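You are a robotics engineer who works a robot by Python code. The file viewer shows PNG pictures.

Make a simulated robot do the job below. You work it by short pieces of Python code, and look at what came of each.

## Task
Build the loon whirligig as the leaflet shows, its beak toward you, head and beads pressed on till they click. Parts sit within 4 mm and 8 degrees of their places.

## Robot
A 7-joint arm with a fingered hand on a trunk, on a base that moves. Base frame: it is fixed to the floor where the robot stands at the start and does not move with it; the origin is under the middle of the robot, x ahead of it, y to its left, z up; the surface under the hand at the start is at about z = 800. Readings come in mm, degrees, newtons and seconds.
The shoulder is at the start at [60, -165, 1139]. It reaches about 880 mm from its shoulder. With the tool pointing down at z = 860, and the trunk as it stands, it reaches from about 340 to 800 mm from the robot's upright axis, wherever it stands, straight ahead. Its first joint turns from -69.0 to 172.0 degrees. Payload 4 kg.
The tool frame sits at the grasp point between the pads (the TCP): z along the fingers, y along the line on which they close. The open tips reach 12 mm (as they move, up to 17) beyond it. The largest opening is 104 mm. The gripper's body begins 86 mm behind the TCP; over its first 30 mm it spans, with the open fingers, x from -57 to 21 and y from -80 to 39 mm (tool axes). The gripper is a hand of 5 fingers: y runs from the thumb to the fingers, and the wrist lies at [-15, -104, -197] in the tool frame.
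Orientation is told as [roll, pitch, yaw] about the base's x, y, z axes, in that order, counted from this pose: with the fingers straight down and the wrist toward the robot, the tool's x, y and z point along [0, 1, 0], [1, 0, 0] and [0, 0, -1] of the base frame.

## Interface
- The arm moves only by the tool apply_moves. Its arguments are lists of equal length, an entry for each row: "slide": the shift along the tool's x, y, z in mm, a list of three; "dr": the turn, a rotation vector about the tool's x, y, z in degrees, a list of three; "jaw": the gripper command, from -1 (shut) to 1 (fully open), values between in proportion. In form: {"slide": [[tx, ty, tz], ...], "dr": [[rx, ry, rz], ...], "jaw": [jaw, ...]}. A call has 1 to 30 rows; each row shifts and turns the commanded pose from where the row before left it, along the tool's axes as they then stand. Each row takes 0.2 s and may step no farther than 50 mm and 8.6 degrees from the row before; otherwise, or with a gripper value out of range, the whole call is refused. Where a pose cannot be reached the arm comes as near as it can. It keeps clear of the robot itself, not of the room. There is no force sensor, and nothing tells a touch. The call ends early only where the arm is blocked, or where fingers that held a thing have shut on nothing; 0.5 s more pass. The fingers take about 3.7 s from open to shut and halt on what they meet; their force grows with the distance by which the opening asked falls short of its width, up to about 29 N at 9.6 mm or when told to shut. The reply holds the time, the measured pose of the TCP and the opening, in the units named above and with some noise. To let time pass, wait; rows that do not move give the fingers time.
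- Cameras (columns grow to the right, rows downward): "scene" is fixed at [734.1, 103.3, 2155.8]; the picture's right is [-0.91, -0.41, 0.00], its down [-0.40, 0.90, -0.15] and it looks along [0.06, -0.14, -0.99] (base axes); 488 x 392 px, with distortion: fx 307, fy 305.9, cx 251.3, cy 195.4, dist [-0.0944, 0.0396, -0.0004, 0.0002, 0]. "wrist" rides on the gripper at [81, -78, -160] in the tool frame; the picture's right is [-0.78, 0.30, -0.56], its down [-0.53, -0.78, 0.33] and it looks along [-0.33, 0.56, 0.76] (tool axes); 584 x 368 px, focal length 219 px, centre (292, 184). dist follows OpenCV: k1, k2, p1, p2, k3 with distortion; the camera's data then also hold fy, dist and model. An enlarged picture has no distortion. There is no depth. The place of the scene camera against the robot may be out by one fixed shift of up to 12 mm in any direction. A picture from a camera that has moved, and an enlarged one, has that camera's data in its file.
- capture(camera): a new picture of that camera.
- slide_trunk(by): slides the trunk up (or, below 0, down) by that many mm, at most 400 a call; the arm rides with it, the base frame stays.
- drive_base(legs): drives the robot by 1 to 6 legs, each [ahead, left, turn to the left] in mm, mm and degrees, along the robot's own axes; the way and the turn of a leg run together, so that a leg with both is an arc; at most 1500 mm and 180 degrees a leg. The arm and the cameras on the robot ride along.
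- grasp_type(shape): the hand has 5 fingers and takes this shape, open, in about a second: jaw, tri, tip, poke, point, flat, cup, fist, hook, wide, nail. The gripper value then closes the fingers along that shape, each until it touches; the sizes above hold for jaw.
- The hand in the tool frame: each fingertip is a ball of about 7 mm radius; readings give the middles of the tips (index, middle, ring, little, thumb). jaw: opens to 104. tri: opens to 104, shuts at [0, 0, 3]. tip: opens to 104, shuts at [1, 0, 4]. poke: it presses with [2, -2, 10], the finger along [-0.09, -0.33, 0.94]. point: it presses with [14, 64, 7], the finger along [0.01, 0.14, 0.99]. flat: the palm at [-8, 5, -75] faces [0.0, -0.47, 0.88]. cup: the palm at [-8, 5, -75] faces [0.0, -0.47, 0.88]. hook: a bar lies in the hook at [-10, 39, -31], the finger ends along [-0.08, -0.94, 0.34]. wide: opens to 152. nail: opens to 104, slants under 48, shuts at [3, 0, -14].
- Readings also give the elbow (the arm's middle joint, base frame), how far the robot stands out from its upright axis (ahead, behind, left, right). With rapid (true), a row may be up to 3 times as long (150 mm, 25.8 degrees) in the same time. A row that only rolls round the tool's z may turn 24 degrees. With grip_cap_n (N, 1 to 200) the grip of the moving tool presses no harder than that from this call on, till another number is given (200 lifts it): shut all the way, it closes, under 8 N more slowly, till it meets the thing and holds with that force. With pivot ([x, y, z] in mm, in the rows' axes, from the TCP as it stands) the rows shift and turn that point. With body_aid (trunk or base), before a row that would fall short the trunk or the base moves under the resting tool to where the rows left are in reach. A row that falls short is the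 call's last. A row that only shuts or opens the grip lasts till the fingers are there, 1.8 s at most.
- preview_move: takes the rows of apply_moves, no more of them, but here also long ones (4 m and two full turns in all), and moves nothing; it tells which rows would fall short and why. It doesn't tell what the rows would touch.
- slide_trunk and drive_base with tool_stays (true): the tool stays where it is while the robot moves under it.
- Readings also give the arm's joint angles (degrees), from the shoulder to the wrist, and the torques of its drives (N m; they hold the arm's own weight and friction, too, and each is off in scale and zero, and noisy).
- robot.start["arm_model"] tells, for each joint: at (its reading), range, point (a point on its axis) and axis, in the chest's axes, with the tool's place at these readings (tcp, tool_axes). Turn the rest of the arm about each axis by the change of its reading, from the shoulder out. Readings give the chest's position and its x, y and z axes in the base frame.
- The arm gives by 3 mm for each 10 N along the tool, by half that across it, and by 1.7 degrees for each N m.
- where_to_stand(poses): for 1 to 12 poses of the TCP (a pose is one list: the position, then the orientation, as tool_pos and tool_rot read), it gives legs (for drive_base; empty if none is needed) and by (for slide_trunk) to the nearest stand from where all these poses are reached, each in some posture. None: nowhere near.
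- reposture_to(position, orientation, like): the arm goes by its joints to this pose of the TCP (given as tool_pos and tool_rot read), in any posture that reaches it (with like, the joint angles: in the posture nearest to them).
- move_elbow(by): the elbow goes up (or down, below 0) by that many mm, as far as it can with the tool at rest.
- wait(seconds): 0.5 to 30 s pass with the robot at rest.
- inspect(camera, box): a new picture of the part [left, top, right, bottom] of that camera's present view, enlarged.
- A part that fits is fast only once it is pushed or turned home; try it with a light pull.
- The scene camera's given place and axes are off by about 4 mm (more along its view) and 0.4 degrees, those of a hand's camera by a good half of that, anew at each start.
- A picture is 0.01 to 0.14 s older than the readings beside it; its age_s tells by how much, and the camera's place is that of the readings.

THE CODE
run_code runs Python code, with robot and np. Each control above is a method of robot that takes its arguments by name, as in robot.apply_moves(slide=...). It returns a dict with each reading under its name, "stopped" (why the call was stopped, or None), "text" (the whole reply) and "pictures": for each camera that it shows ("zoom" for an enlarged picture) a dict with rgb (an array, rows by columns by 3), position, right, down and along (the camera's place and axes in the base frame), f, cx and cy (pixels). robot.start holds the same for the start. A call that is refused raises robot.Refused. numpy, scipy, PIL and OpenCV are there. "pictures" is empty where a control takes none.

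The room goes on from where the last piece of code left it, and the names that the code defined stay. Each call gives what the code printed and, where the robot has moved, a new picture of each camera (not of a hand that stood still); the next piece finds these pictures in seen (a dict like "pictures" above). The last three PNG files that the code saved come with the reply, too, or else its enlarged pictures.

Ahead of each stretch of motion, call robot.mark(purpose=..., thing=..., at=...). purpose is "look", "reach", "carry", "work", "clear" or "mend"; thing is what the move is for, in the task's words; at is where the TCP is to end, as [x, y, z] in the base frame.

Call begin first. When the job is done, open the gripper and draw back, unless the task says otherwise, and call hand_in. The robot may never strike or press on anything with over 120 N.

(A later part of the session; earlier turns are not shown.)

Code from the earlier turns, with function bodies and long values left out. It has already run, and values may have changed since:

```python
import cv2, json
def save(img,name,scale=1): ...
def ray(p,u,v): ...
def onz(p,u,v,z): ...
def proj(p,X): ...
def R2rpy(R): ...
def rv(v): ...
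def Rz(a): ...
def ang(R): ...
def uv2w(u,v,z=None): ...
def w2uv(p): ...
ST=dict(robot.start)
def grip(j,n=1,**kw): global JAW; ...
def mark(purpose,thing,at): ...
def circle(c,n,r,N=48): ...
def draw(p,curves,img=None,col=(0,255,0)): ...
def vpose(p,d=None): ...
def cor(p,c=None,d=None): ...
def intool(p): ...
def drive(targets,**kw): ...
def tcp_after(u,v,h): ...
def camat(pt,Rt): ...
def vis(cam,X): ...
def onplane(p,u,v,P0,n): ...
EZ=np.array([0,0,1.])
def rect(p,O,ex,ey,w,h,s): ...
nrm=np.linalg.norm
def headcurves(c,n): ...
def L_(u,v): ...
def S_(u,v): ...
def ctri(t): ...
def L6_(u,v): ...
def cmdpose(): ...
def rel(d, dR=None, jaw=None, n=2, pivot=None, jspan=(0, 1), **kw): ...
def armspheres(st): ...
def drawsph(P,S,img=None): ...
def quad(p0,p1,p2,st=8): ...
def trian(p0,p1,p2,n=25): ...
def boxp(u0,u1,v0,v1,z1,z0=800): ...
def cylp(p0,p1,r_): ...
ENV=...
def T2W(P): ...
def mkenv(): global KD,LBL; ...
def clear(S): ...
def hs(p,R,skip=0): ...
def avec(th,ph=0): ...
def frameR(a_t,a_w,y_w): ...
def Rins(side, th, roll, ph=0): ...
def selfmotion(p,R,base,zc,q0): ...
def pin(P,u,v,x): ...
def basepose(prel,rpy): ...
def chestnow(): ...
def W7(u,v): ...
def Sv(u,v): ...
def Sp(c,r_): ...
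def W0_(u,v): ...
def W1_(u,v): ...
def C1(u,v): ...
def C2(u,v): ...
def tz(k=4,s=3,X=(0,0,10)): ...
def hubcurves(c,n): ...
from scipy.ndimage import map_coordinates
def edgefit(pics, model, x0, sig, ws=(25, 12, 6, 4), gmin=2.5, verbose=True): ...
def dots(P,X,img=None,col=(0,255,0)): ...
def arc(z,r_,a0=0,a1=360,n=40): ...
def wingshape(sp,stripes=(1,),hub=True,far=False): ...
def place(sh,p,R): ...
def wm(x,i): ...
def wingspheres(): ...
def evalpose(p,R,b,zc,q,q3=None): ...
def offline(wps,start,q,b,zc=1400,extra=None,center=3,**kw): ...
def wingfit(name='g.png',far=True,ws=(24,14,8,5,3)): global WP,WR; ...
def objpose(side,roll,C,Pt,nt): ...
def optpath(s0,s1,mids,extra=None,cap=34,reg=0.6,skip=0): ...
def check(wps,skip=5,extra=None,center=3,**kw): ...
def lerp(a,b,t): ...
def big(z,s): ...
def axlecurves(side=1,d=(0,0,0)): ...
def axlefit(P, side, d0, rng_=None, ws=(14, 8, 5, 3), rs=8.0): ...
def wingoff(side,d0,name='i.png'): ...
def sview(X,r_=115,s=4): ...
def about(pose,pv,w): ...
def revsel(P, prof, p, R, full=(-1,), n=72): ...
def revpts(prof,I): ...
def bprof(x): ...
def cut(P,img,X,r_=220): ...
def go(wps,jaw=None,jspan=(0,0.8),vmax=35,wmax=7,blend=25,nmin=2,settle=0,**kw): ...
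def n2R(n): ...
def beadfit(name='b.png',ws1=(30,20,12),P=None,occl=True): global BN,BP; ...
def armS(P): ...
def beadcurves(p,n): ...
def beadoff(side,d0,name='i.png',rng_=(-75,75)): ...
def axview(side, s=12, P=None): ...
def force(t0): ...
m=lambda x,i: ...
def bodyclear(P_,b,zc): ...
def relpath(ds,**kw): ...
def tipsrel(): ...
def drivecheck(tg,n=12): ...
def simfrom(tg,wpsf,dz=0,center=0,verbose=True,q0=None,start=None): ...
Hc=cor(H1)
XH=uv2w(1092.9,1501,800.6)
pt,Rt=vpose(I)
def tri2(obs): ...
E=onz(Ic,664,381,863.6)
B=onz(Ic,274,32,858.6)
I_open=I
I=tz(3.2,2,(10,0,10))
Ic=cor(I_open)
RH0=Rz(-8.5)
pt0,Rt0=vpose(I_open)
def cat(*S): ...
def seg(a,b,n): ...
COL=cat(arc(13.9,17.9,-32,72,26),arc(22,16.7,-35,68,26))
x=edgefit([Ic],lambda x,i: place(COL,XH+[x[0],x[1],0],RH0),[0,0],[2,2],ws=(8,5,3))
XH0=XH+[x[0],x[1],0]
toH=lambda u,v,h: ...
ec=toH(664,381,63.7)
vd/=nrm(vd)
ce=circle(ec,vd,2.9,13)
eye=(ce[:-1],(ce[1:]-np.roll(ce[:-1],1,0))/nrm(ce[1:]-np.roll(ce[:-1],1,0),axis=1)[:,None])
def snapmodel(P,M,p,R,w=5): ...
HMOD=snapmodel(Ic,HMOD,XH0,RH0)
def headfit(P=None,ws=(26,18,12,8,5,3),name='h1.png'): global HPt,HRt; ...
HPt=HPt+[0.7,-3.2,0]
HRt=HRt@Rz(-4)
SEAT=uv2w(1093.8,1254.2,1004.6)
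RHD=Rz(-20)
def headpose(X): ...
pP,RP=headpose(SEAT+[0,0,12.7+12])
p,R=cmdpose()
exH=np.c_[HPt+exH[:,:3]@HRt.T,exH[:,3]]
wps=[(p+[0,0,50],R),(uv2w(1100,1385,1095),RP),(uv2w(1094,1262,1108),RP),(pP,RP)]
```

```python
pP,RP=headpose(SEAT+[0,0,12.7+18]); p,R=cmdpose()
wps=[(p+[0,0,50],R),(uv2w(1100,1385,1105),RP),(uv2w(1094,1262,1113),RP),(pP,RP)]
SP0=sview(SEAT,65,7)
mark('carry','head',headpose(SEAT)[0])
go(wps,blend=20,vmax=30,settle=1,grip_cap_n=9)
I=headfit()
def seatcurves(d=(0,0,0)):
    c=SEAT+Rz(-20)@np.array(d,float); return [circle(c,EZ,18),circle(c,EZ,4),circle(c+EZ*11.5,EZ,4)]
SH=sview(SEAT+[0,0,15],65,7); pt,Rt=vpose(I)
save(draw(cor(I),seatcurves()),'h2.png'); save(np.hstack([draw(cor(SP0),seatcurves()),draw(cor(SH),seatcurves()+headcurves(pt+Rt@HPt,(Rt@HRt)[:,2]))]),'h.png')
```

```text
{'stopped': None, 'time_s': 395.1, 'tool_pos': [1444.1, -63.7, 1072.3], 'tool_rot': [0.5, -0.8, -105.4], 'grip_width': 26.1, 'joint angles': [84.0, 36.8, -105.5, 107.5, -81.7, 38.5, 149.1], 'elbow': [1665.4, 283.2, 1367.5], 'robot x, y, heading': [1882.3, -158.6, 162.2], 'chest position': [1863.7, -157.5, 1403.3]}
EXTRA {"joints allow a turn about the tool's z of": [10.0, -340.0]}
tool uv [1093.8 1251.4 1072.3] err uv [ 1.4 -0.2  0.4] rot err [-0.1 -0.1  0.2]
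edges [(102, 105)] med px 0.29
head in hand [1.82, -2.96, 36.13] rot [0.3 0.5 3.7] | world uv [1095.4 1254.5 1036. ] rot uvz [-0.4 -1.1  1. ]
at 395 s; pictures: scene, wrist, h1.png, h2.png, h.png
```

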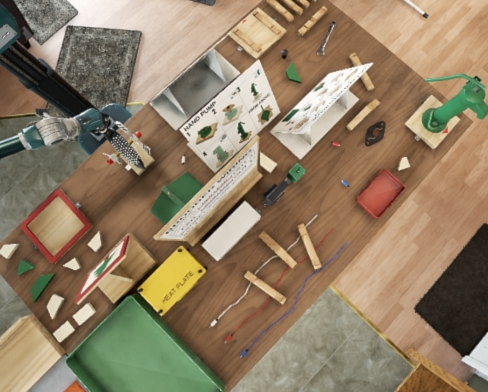

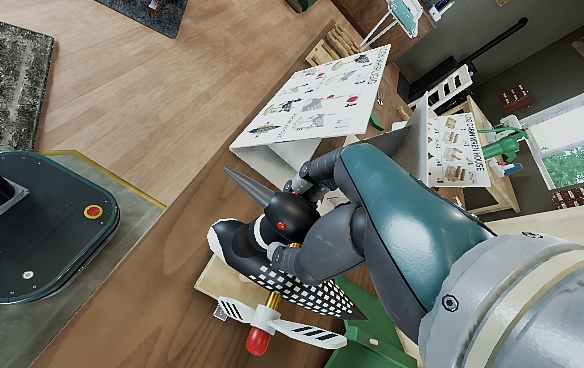

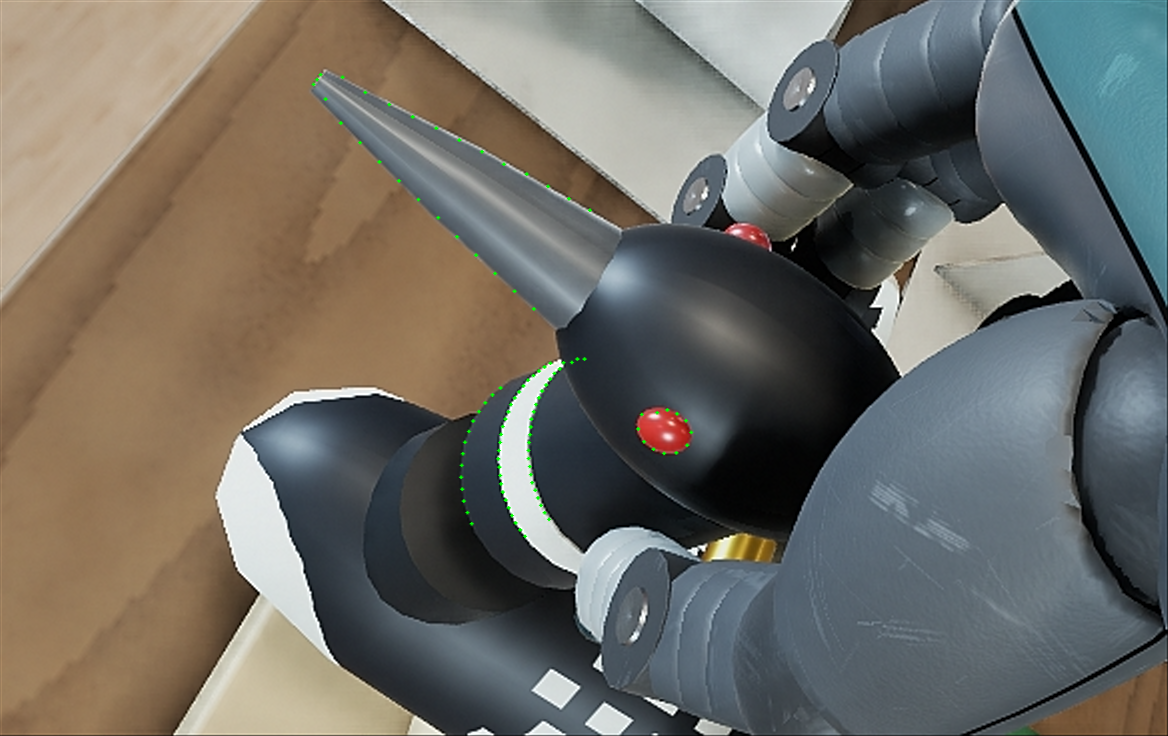

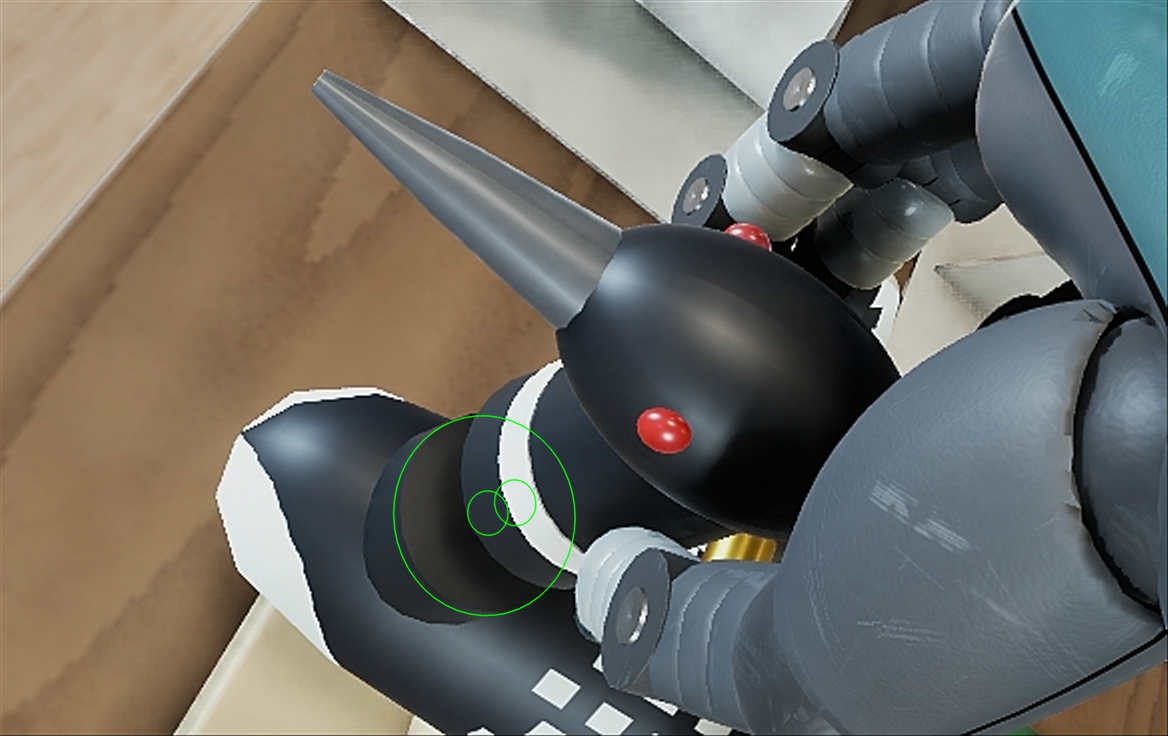

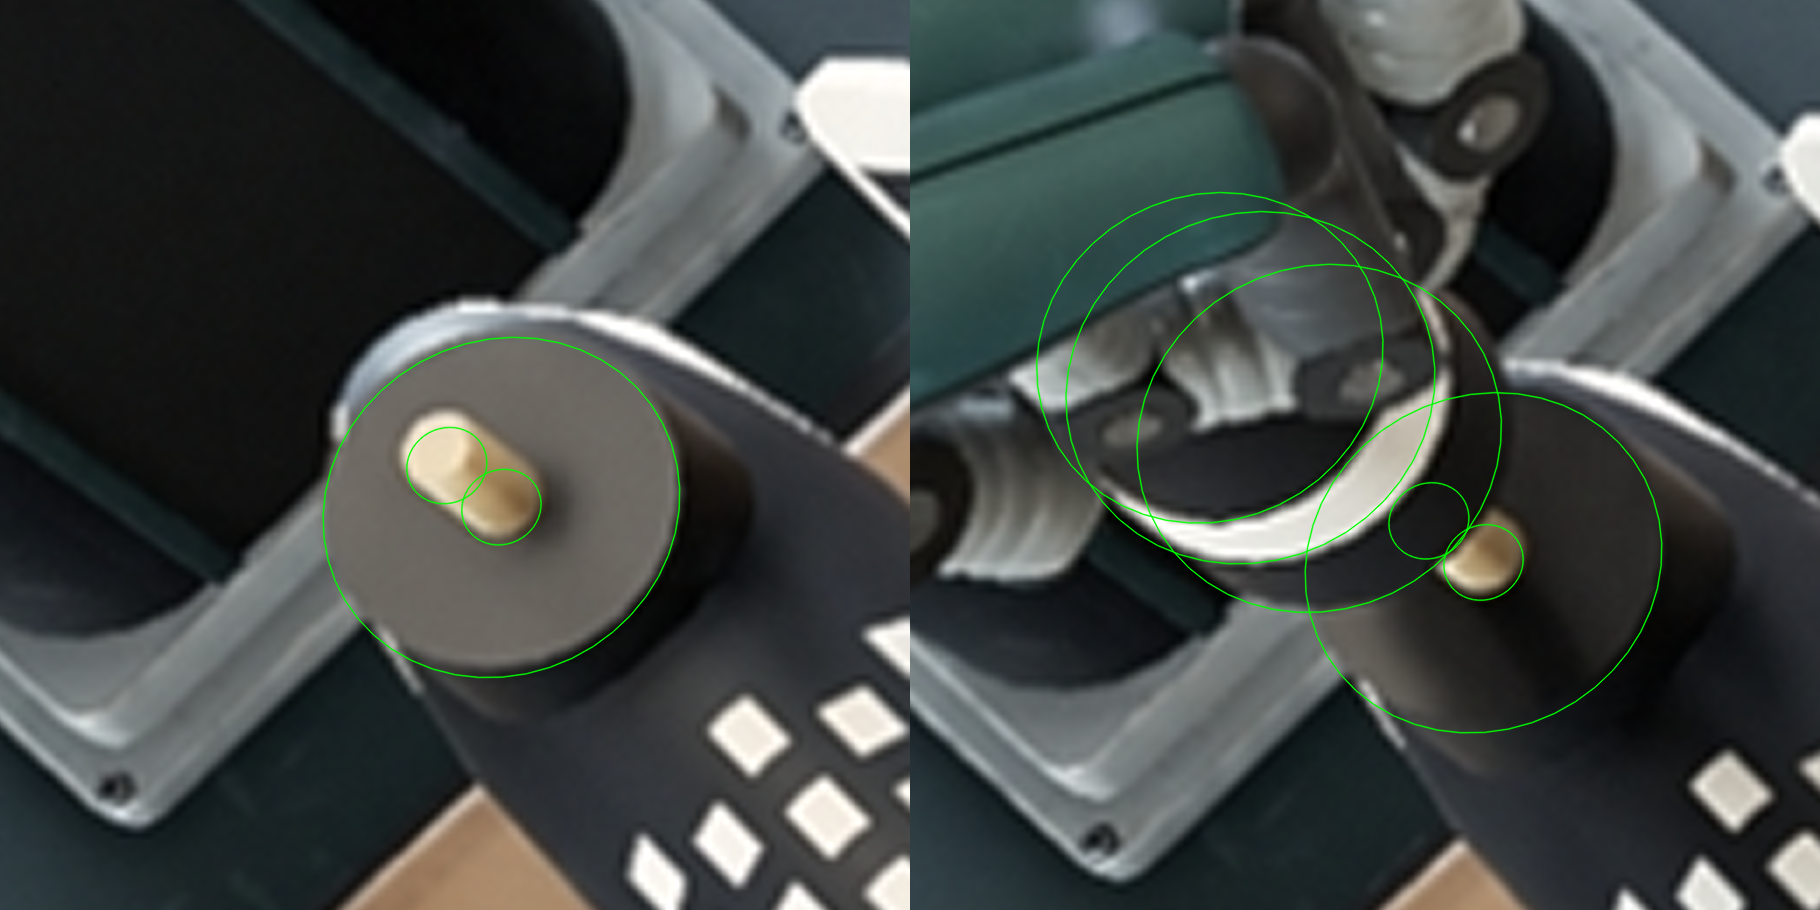

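```python
x=edgefit([cor(SP0)],lambda x,i: place(arc(0,17.9+x[2],0,360,60),SEAT+[x[0],x[1],0],RHD),[0,0,0],[2,2,0.5],ws=(12,8,5,4),gmin=1.0); SEATs=SEAT+[x[0],x[1],0]; RS_=17.9+x[2]; print(x,w2uv(SEATs))
def headoff(I=None,arcw=(-20,85),name='h.png'):
    I=headfit(I); pt,Rt=vpose(I); Xh=pt+Rt@HPt; Rh=Rt@HRt
    I2=tz(6,2.5,(8,-6,45)); p2,R2=vpose(I2); Xh2=p2+R2@HPt; I2=cor(I2); I2['rgb']=np.clip(I2['rgb'].astype(float)*2.5,0,255).astype(np.uint8)
    S=cor(sview(SEAT+[0,0,15],65,7)); CS=cat(arc(13.9,17.9,125,245,26),arc(22,16.7,125,205,18)); SW=arc(0,RS_,*arcw,40)
    m=lambda x,i: place(SW,Xh2-RHD@x,RHD) if i==0 else place(CS,SEATs+RHD@x,Rh)
    x=edgefit([I2,S],m,RHD.T@(Xh-SEAT),[3,3,3],ws=(16,10,6,4),gmin=0.8)
    print('head bottom from seat (u,v,z)',np.round(x,2).tolist())
    save(np.hstack([dots(I2,m(x,0)[0])[:910,200:1200],dots(S,m(x,1)[0])]),name); return x,ang(RHD.T@Rh)
x,rt=headoff(I)
```

```text
edges [(57, 60)] med px 0.73
[ 0.5 -0.9  0.1] [1094.5 1253.5 1004.6]
edges [(102, 105)] med px 0.28
head in hand [1.82, -2.96, 36.12] rot [0.3 0.5 3.7] | world uv [1095.4 1254.5 1036. ] rot uvz [-0.4 -1.1  1. ]
edges [(40, 40), (44, 44)] med px 0.63
head bottom from seat (u,v,z) [1.72, 0.38, 28.57]
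at 395 s; pictures: h1.png, h.png
```

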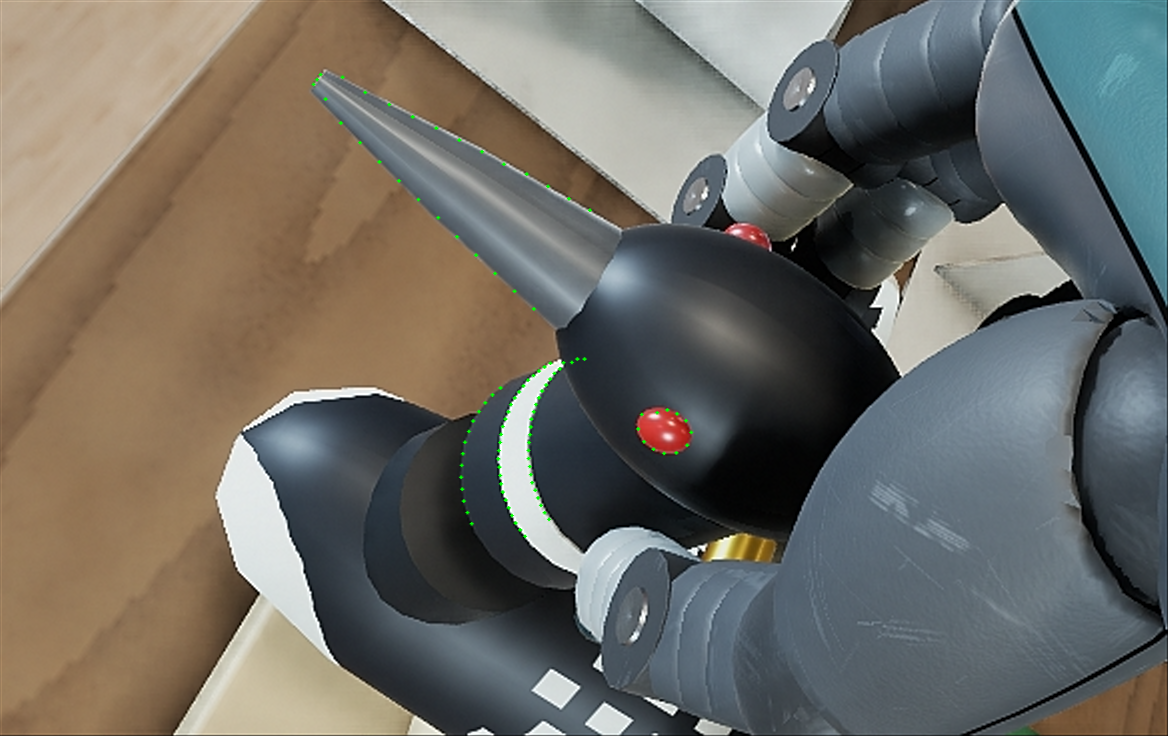

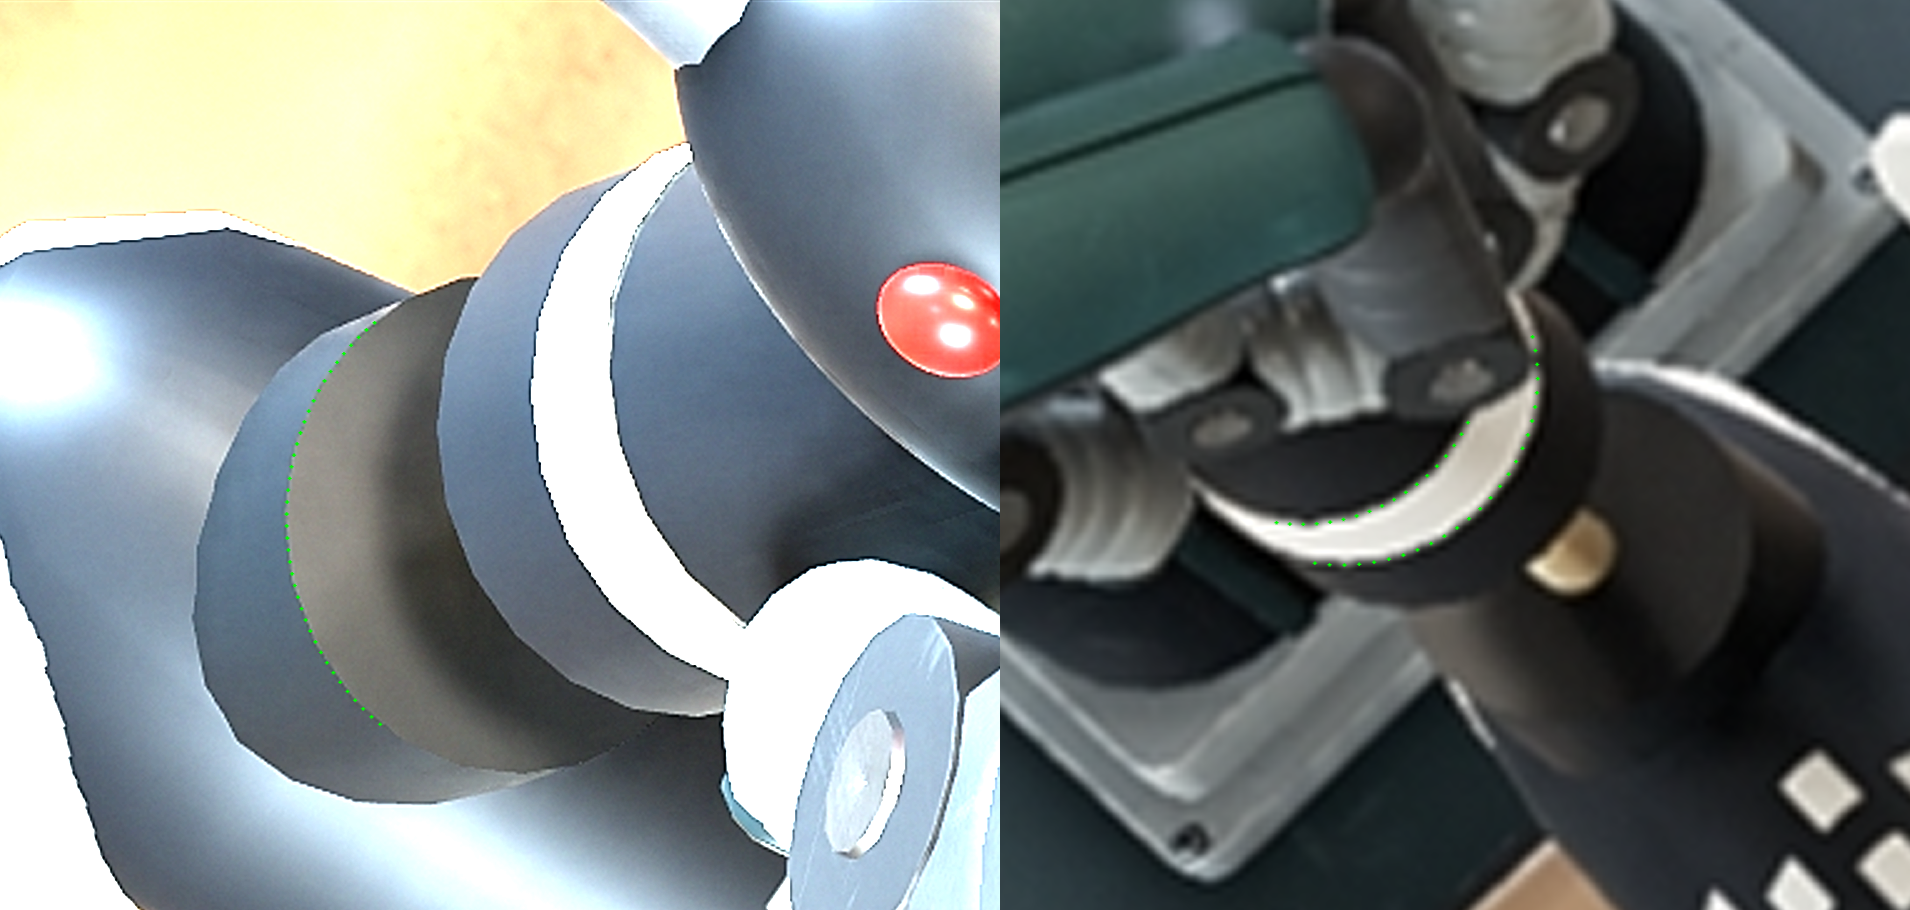

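```python
rel([-1.6,-0.4,-13.5],dR=-rt,pivot=HPt,n=4)
x,rt=headoff(); T3=np.array(ST['joint torques']); print(w2uv(cmdpose()[0]))
```

```text
{'stopped': None, 'time_s': 396.2, 'tool_pos': [1441.3, -62.1, 1058.8], 'tool_rot': [-0.4, -0.3, -106.4], 'grip_width': 26.1, 'joint angles': [83.3, 36.1, -106.9, 107.2, -85.2, 36.7, 151.6], 'elbow': [1663.3, 280.8, 1363.4], 'robot x, y, heading': [1882.2, -158.5, 162.2], 'chest position': [1863.7, -157.3, 1403.2]}
EXTRA {"joints allow a turn about the tool's z of": [10.0, -340.0]}
tool uv [1090.6 1251.9 1058.8] moved [ -3.2   0.5 -13.5] turned [ 0.4  0.9 -1. ]
edges [(102, 105)] med px 0.31
head in hand [1.82, -2.93, 36.12] rot [0.2 0.5 3.6] | world uv [1092.4 1254.1 1022.6] rot uvz [-0.1 -0.2 -0. ]
edges [(14, 40), (44, 44)] med px 0.67
head bottom from seat (u,v,z) [-1.83, -0.23, 16.54]
[1091.2 1250.8 1058.1]
at 396 s; pictures: scene, wrist, h1.png, h.png
```

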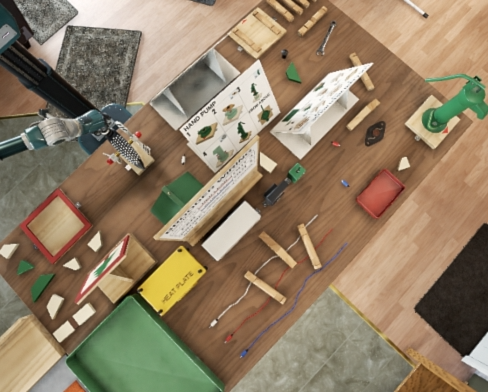

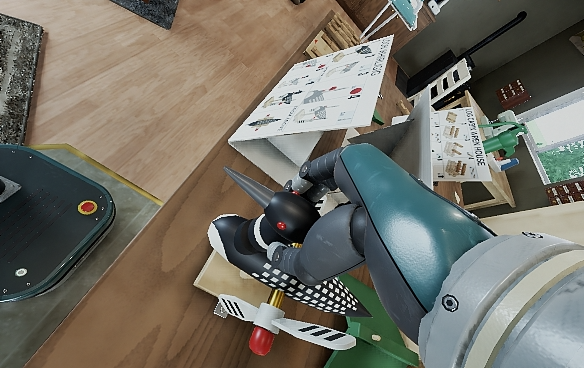

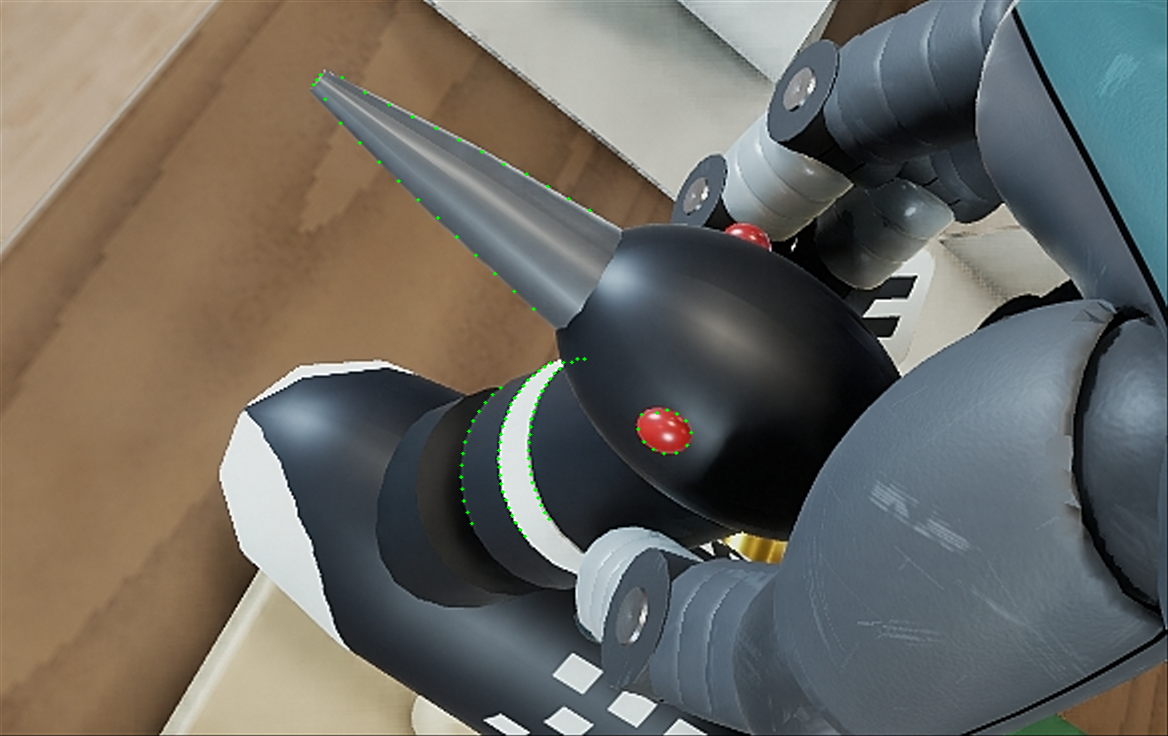

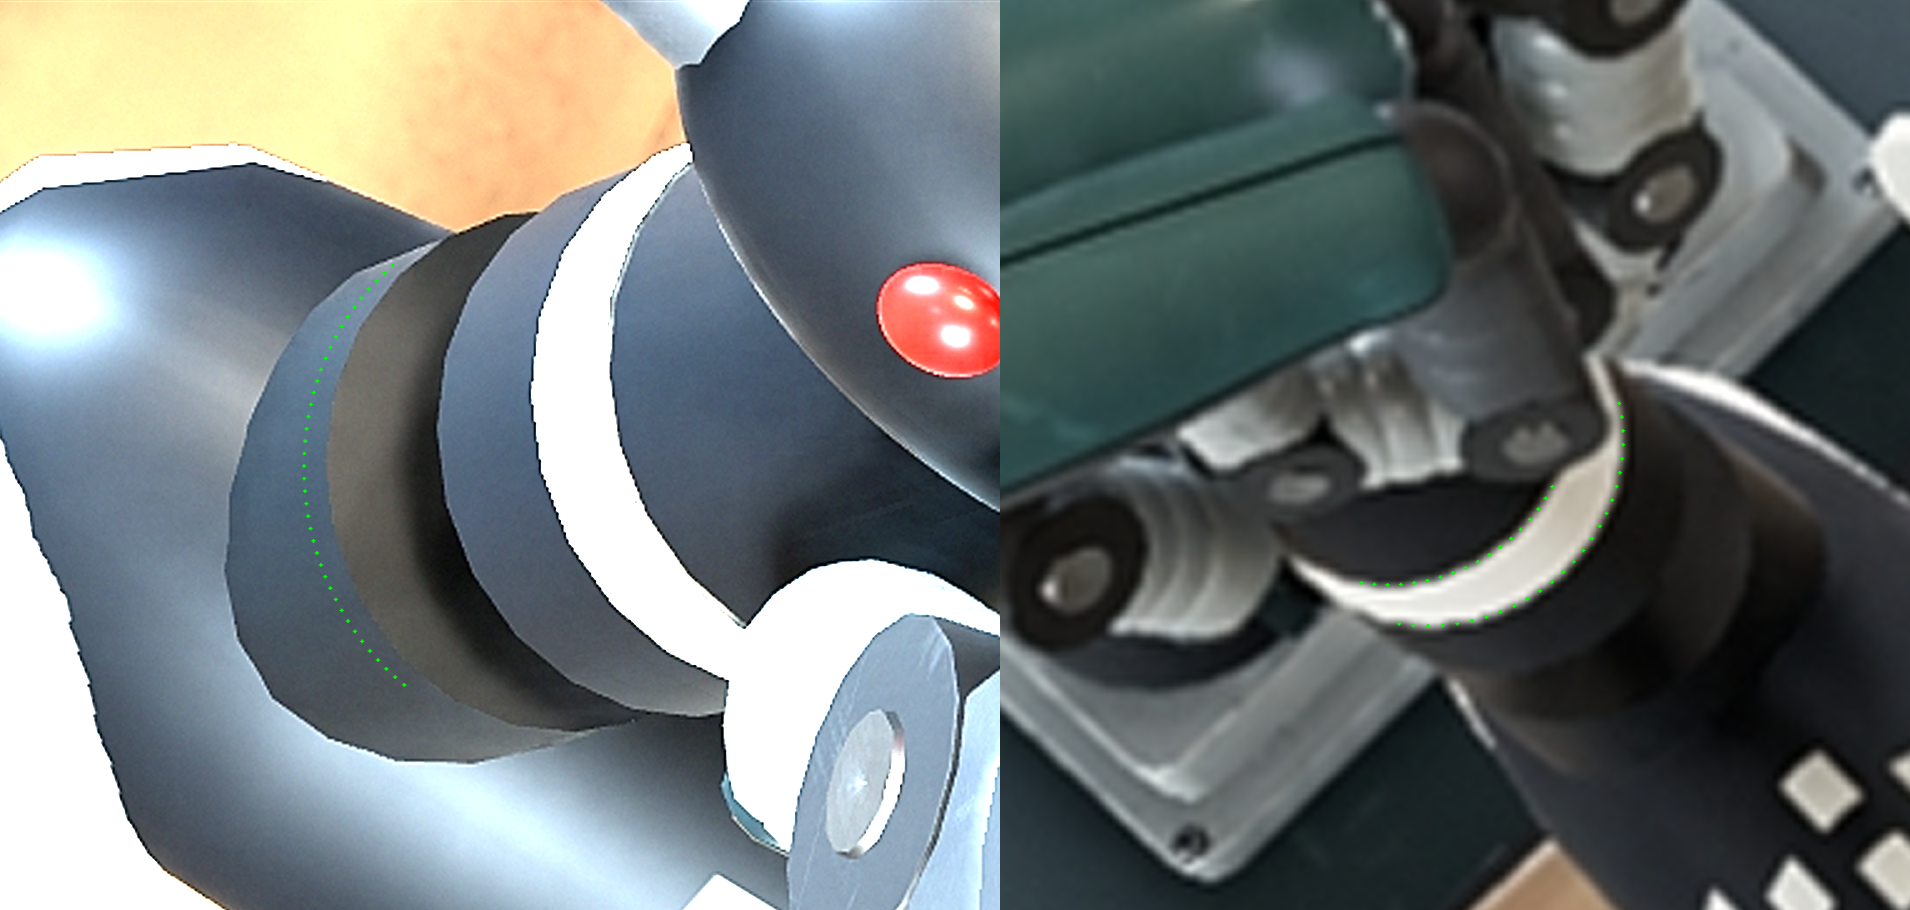

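```python
def headoff(x0,arcw=(-20,85),name='h.png',ws=(16,10,6,4)):
    I=headfit(); pt,Rt=vpose(I); Xh=pt+Rt@HPt; Rh=Rt@HRt
    I2=tz(6,2.5,(8,-6,45)); p2,R2=vpose(I2); Xh2=p2+R2@HPt; I2=cor(I2); I2['rgb']=np.clip(I2['rgb'].astype(float)*2.5,0,255).astype(np.uint8)
    S=cor(sview(SEAT+[0,0,15],65,7)); CS=cat(arc(13.9,17.9,125,245,26),arc(22,16.7,125,205,18)); SW=arc(0,RS_,*arcw,40)
    m=lambda x,i: place(SW,Xh2-RHD@x,RHD) if i==0 else place(CS,SEATs+RHD@x,Rh)
    x=edgefit([I2,S],m,x0,[3,3,3],ws=ws,gmin=0.8)
    print('head bottom from seat (u,v,z)',np.round(x,2).tolist())
    save(np.hstack([dots(I2,m(x,0)[0])[:910,200:1200],dots(S,m(x,1)[0])]),name); return x,ang(RHD.T@Rh)
x,rt=headoff([0,0,15])
```

```text
edges [(102, 105)] med px 0.32
head in hand [1.82, -2.93, 36.12] rot [0.2 0.5 3.6] | world uv [1092.4 1254.1 1022.6] rot uvz [-0.1 -0.2 -0. ]
edges [(40, 40), (44, 44)] med px 0.53
head bottom from seat (u,v,z) [-0.94, 0.3, 15.09]
at 396 s; pictures: h1.png, h.png
```

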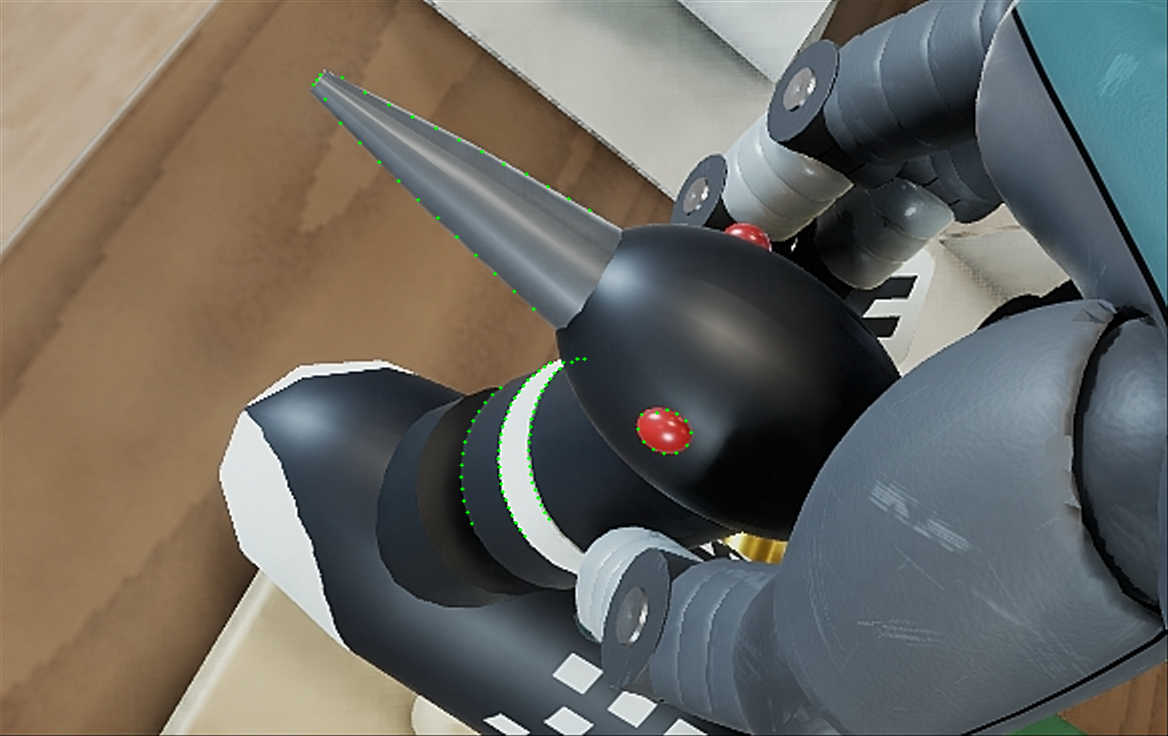

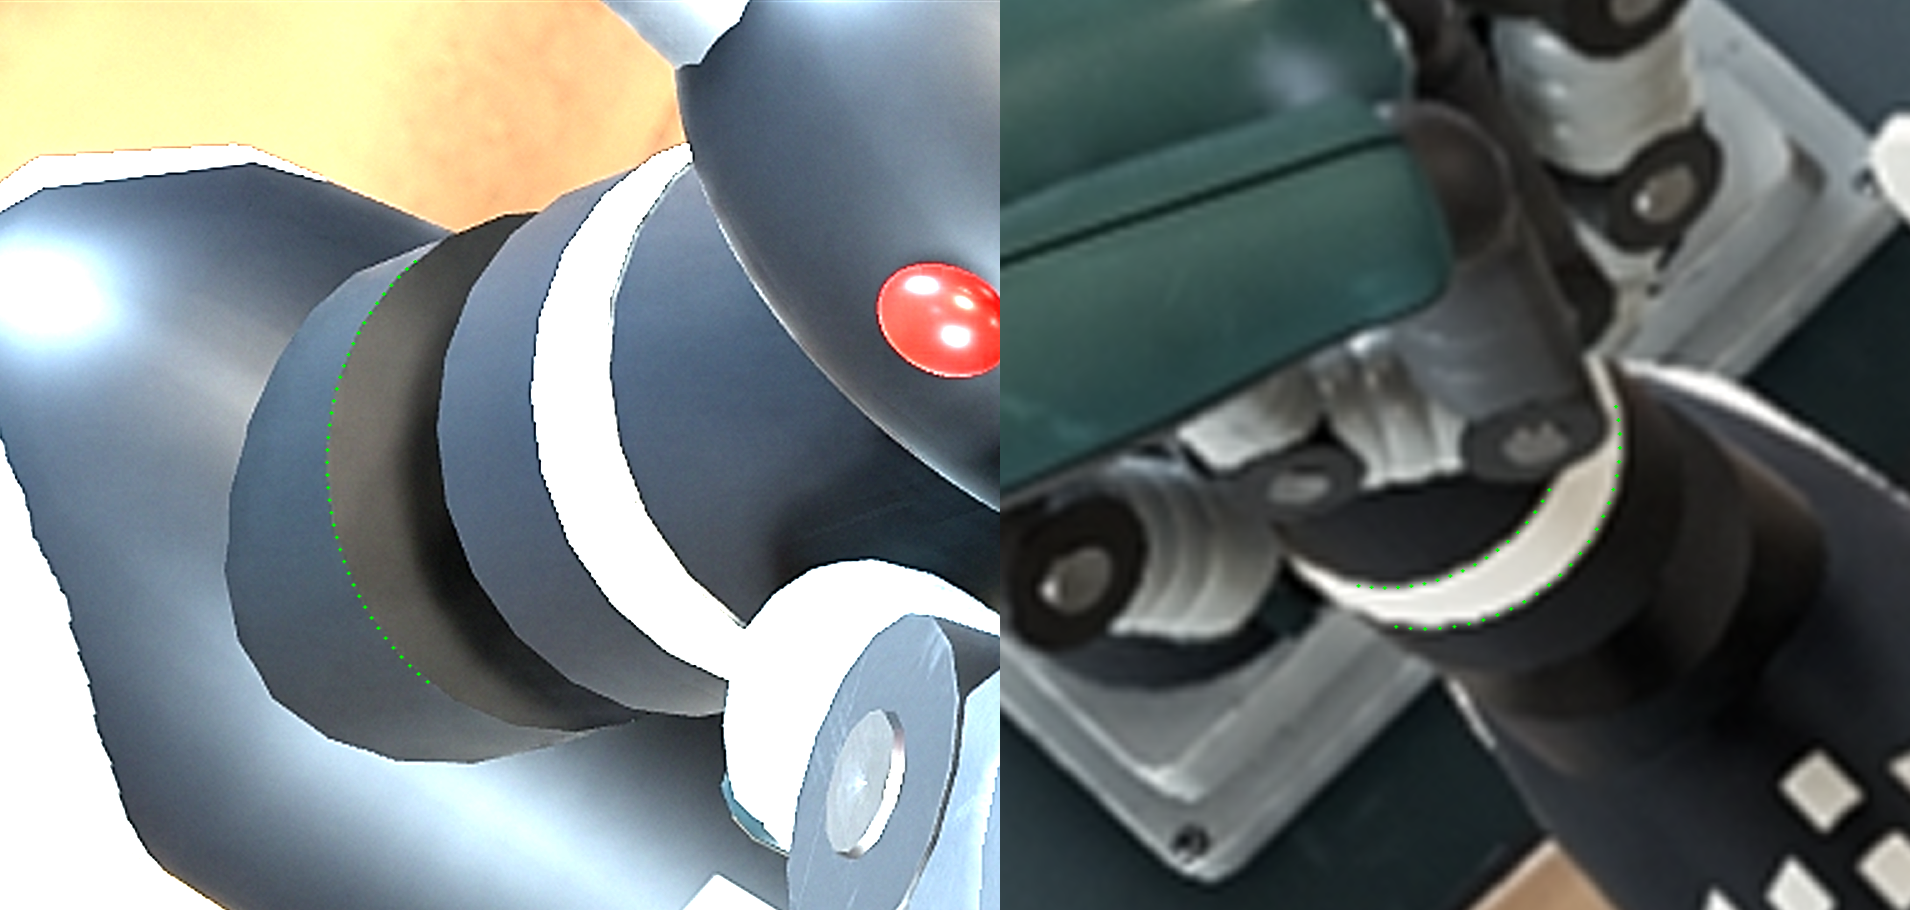

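```python
mark('work','head',uv2w(1092,1250.5,1043))
relpath([[0.7,-0.3,-0.7],[0.1,0,-2.3],[0,0,-3.5],[0,0,-3.5],[0,0,-2.5]])
x,rt=headoff([0,0,2.6],ws=(8,5,3)); force(T3); print(w2uv(cmdpose()[0]), ST['fingertips'])
```

```text
{'stopped': None, 'time_s': 397.5, 'tool_pos': [1442.2, -62.1, 1047.6], 'tool_rot': [-0.6, -0.3, -106.4], 'grip_width': 26.4, 'joint angles': [82.1, 35.7, -107.4, 106.4, -86.1, 35.7, 151.2], 'elbow': [1660.5, 278.0, 1355.7], 'robot x, y, heading': [1882.2, -158.5, 162.2], 'chest position': [1862.2, -157.2, 1401.9]}
EXTRA {"joints allow a turn about the tool's z of": [10.0, -350.0]}
tool uv [1091.4 1252.2 1047.6] moved [  0.8   0.3 -11.2]
edges [(102, 105)] med px 0.3
head in hand [2.0, -3.35, 35.4] rot [0.7 1.  3.3] | world uv [1093.7 1255.2 1012.7] rot uvz [ 0.4 -0.5  0.4]
edges [(40, 40), (44, 44)] med px 0.42
head bottom from seat (u,v,z) [0.94, 0.23, 3.18]
push (u,v,z) N [-0.6 -0.7 -6.7]
[1091.9 1250.6 1045.7] [[8.7, 19.1, 3.5], [-8.7, 16.7, 3.7], [-25.6, -4.2, -65.8], [-36.8, -5.0, -70.1], [-0.3, -24.5, 3.0]]
at 398 s; pictures: scene, wrist, h1.png, h.png
```

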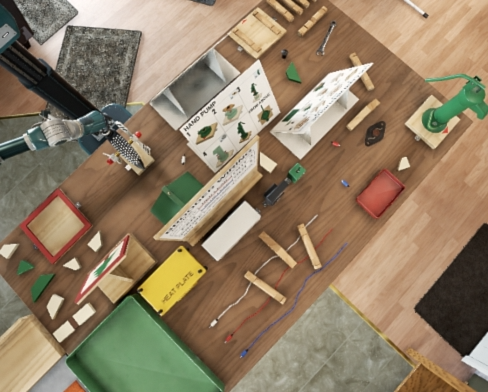

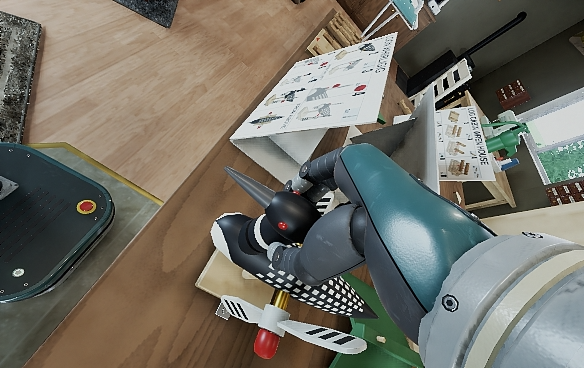

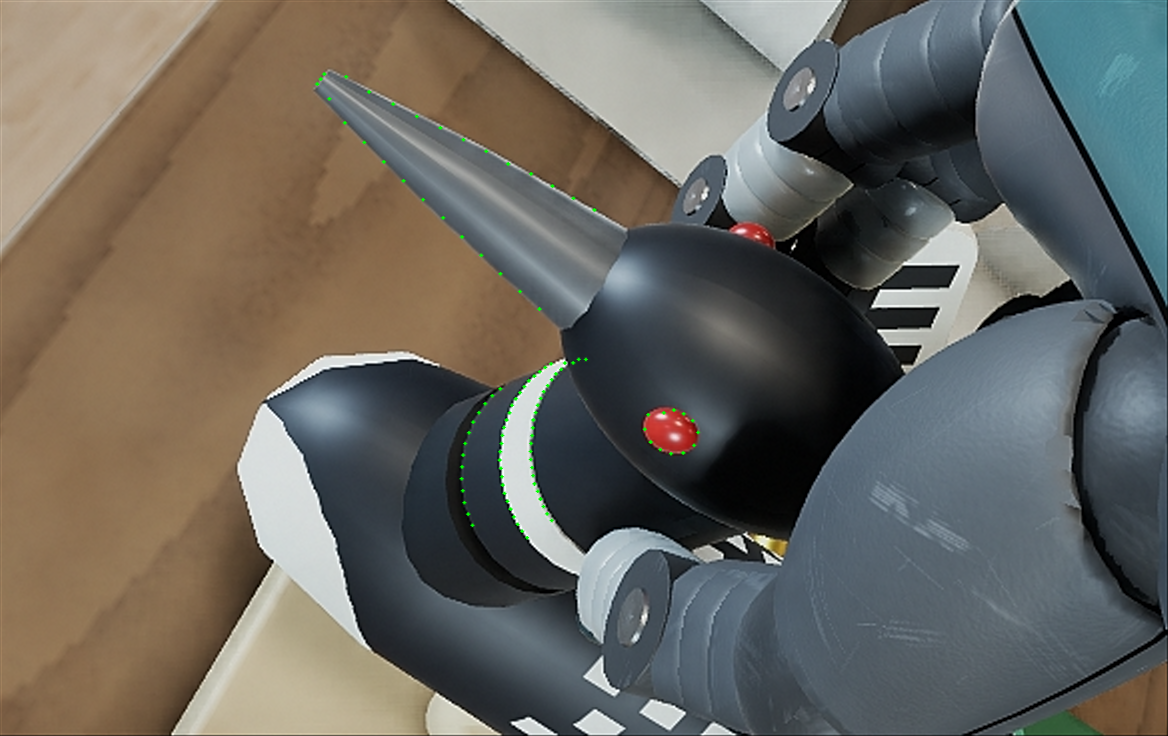

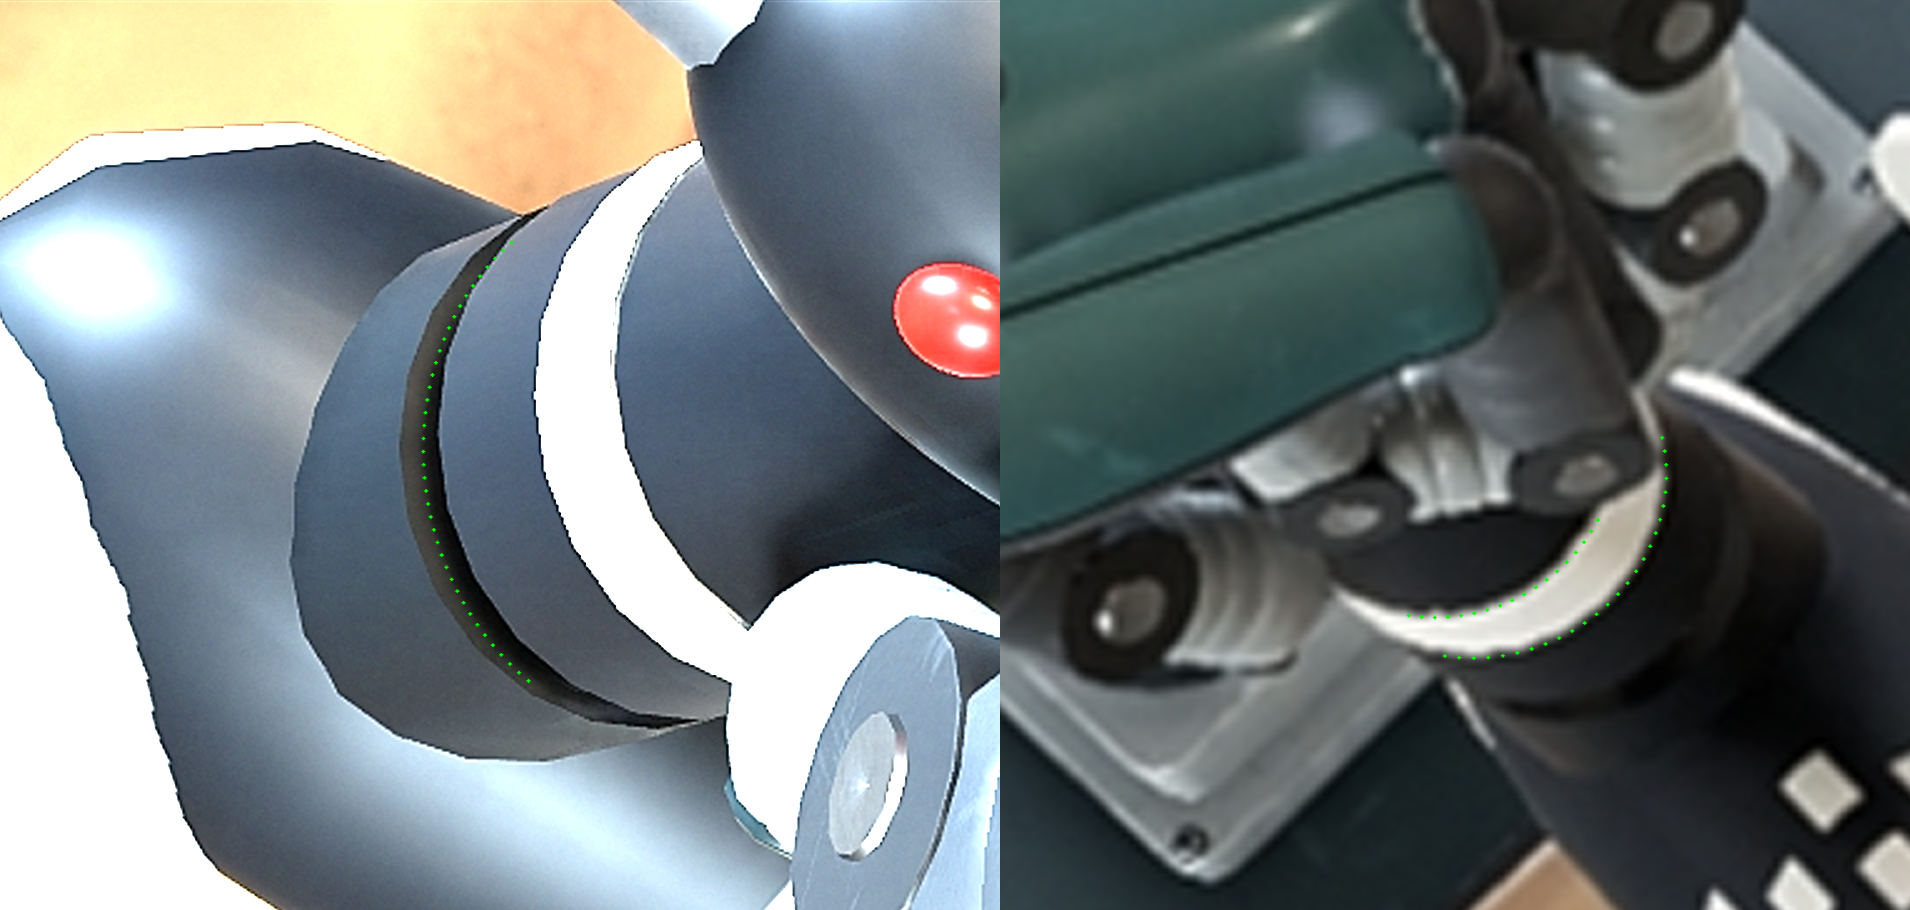

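```python
x,rt=headoff([0,0,5],ws=(8,5,3)); 
for k in range(3): r=robot.capture(camera='scene'); print({k_:r.get(k_) for k_ in('joint torques','tool_pos')})
print(T3)
```

```text
edges [(102, 105)] med px 0.29
head in hand [1.99, -3.34, 35.41] rot [0.7 1.  3.3] | world uv [1093.7 1255.2 1012.7] rot uvz [ 0.4 -0.5  0.4]
edges [(40, 40), (44, 44)] med px 0.53
head bottom from seat (u,v,z) [0.12, 0.35, 5.18]
{'joint torques': None, 'tool_pos': None}
{'joint torques': None, 'tool_pos': None}
{'joint torques': None, 'tool_pos': None}
[23.3 -0.7  8.6  3.4  0.3 -1.   0.1]
at 398 s; pictures: h1.png, h.png
```

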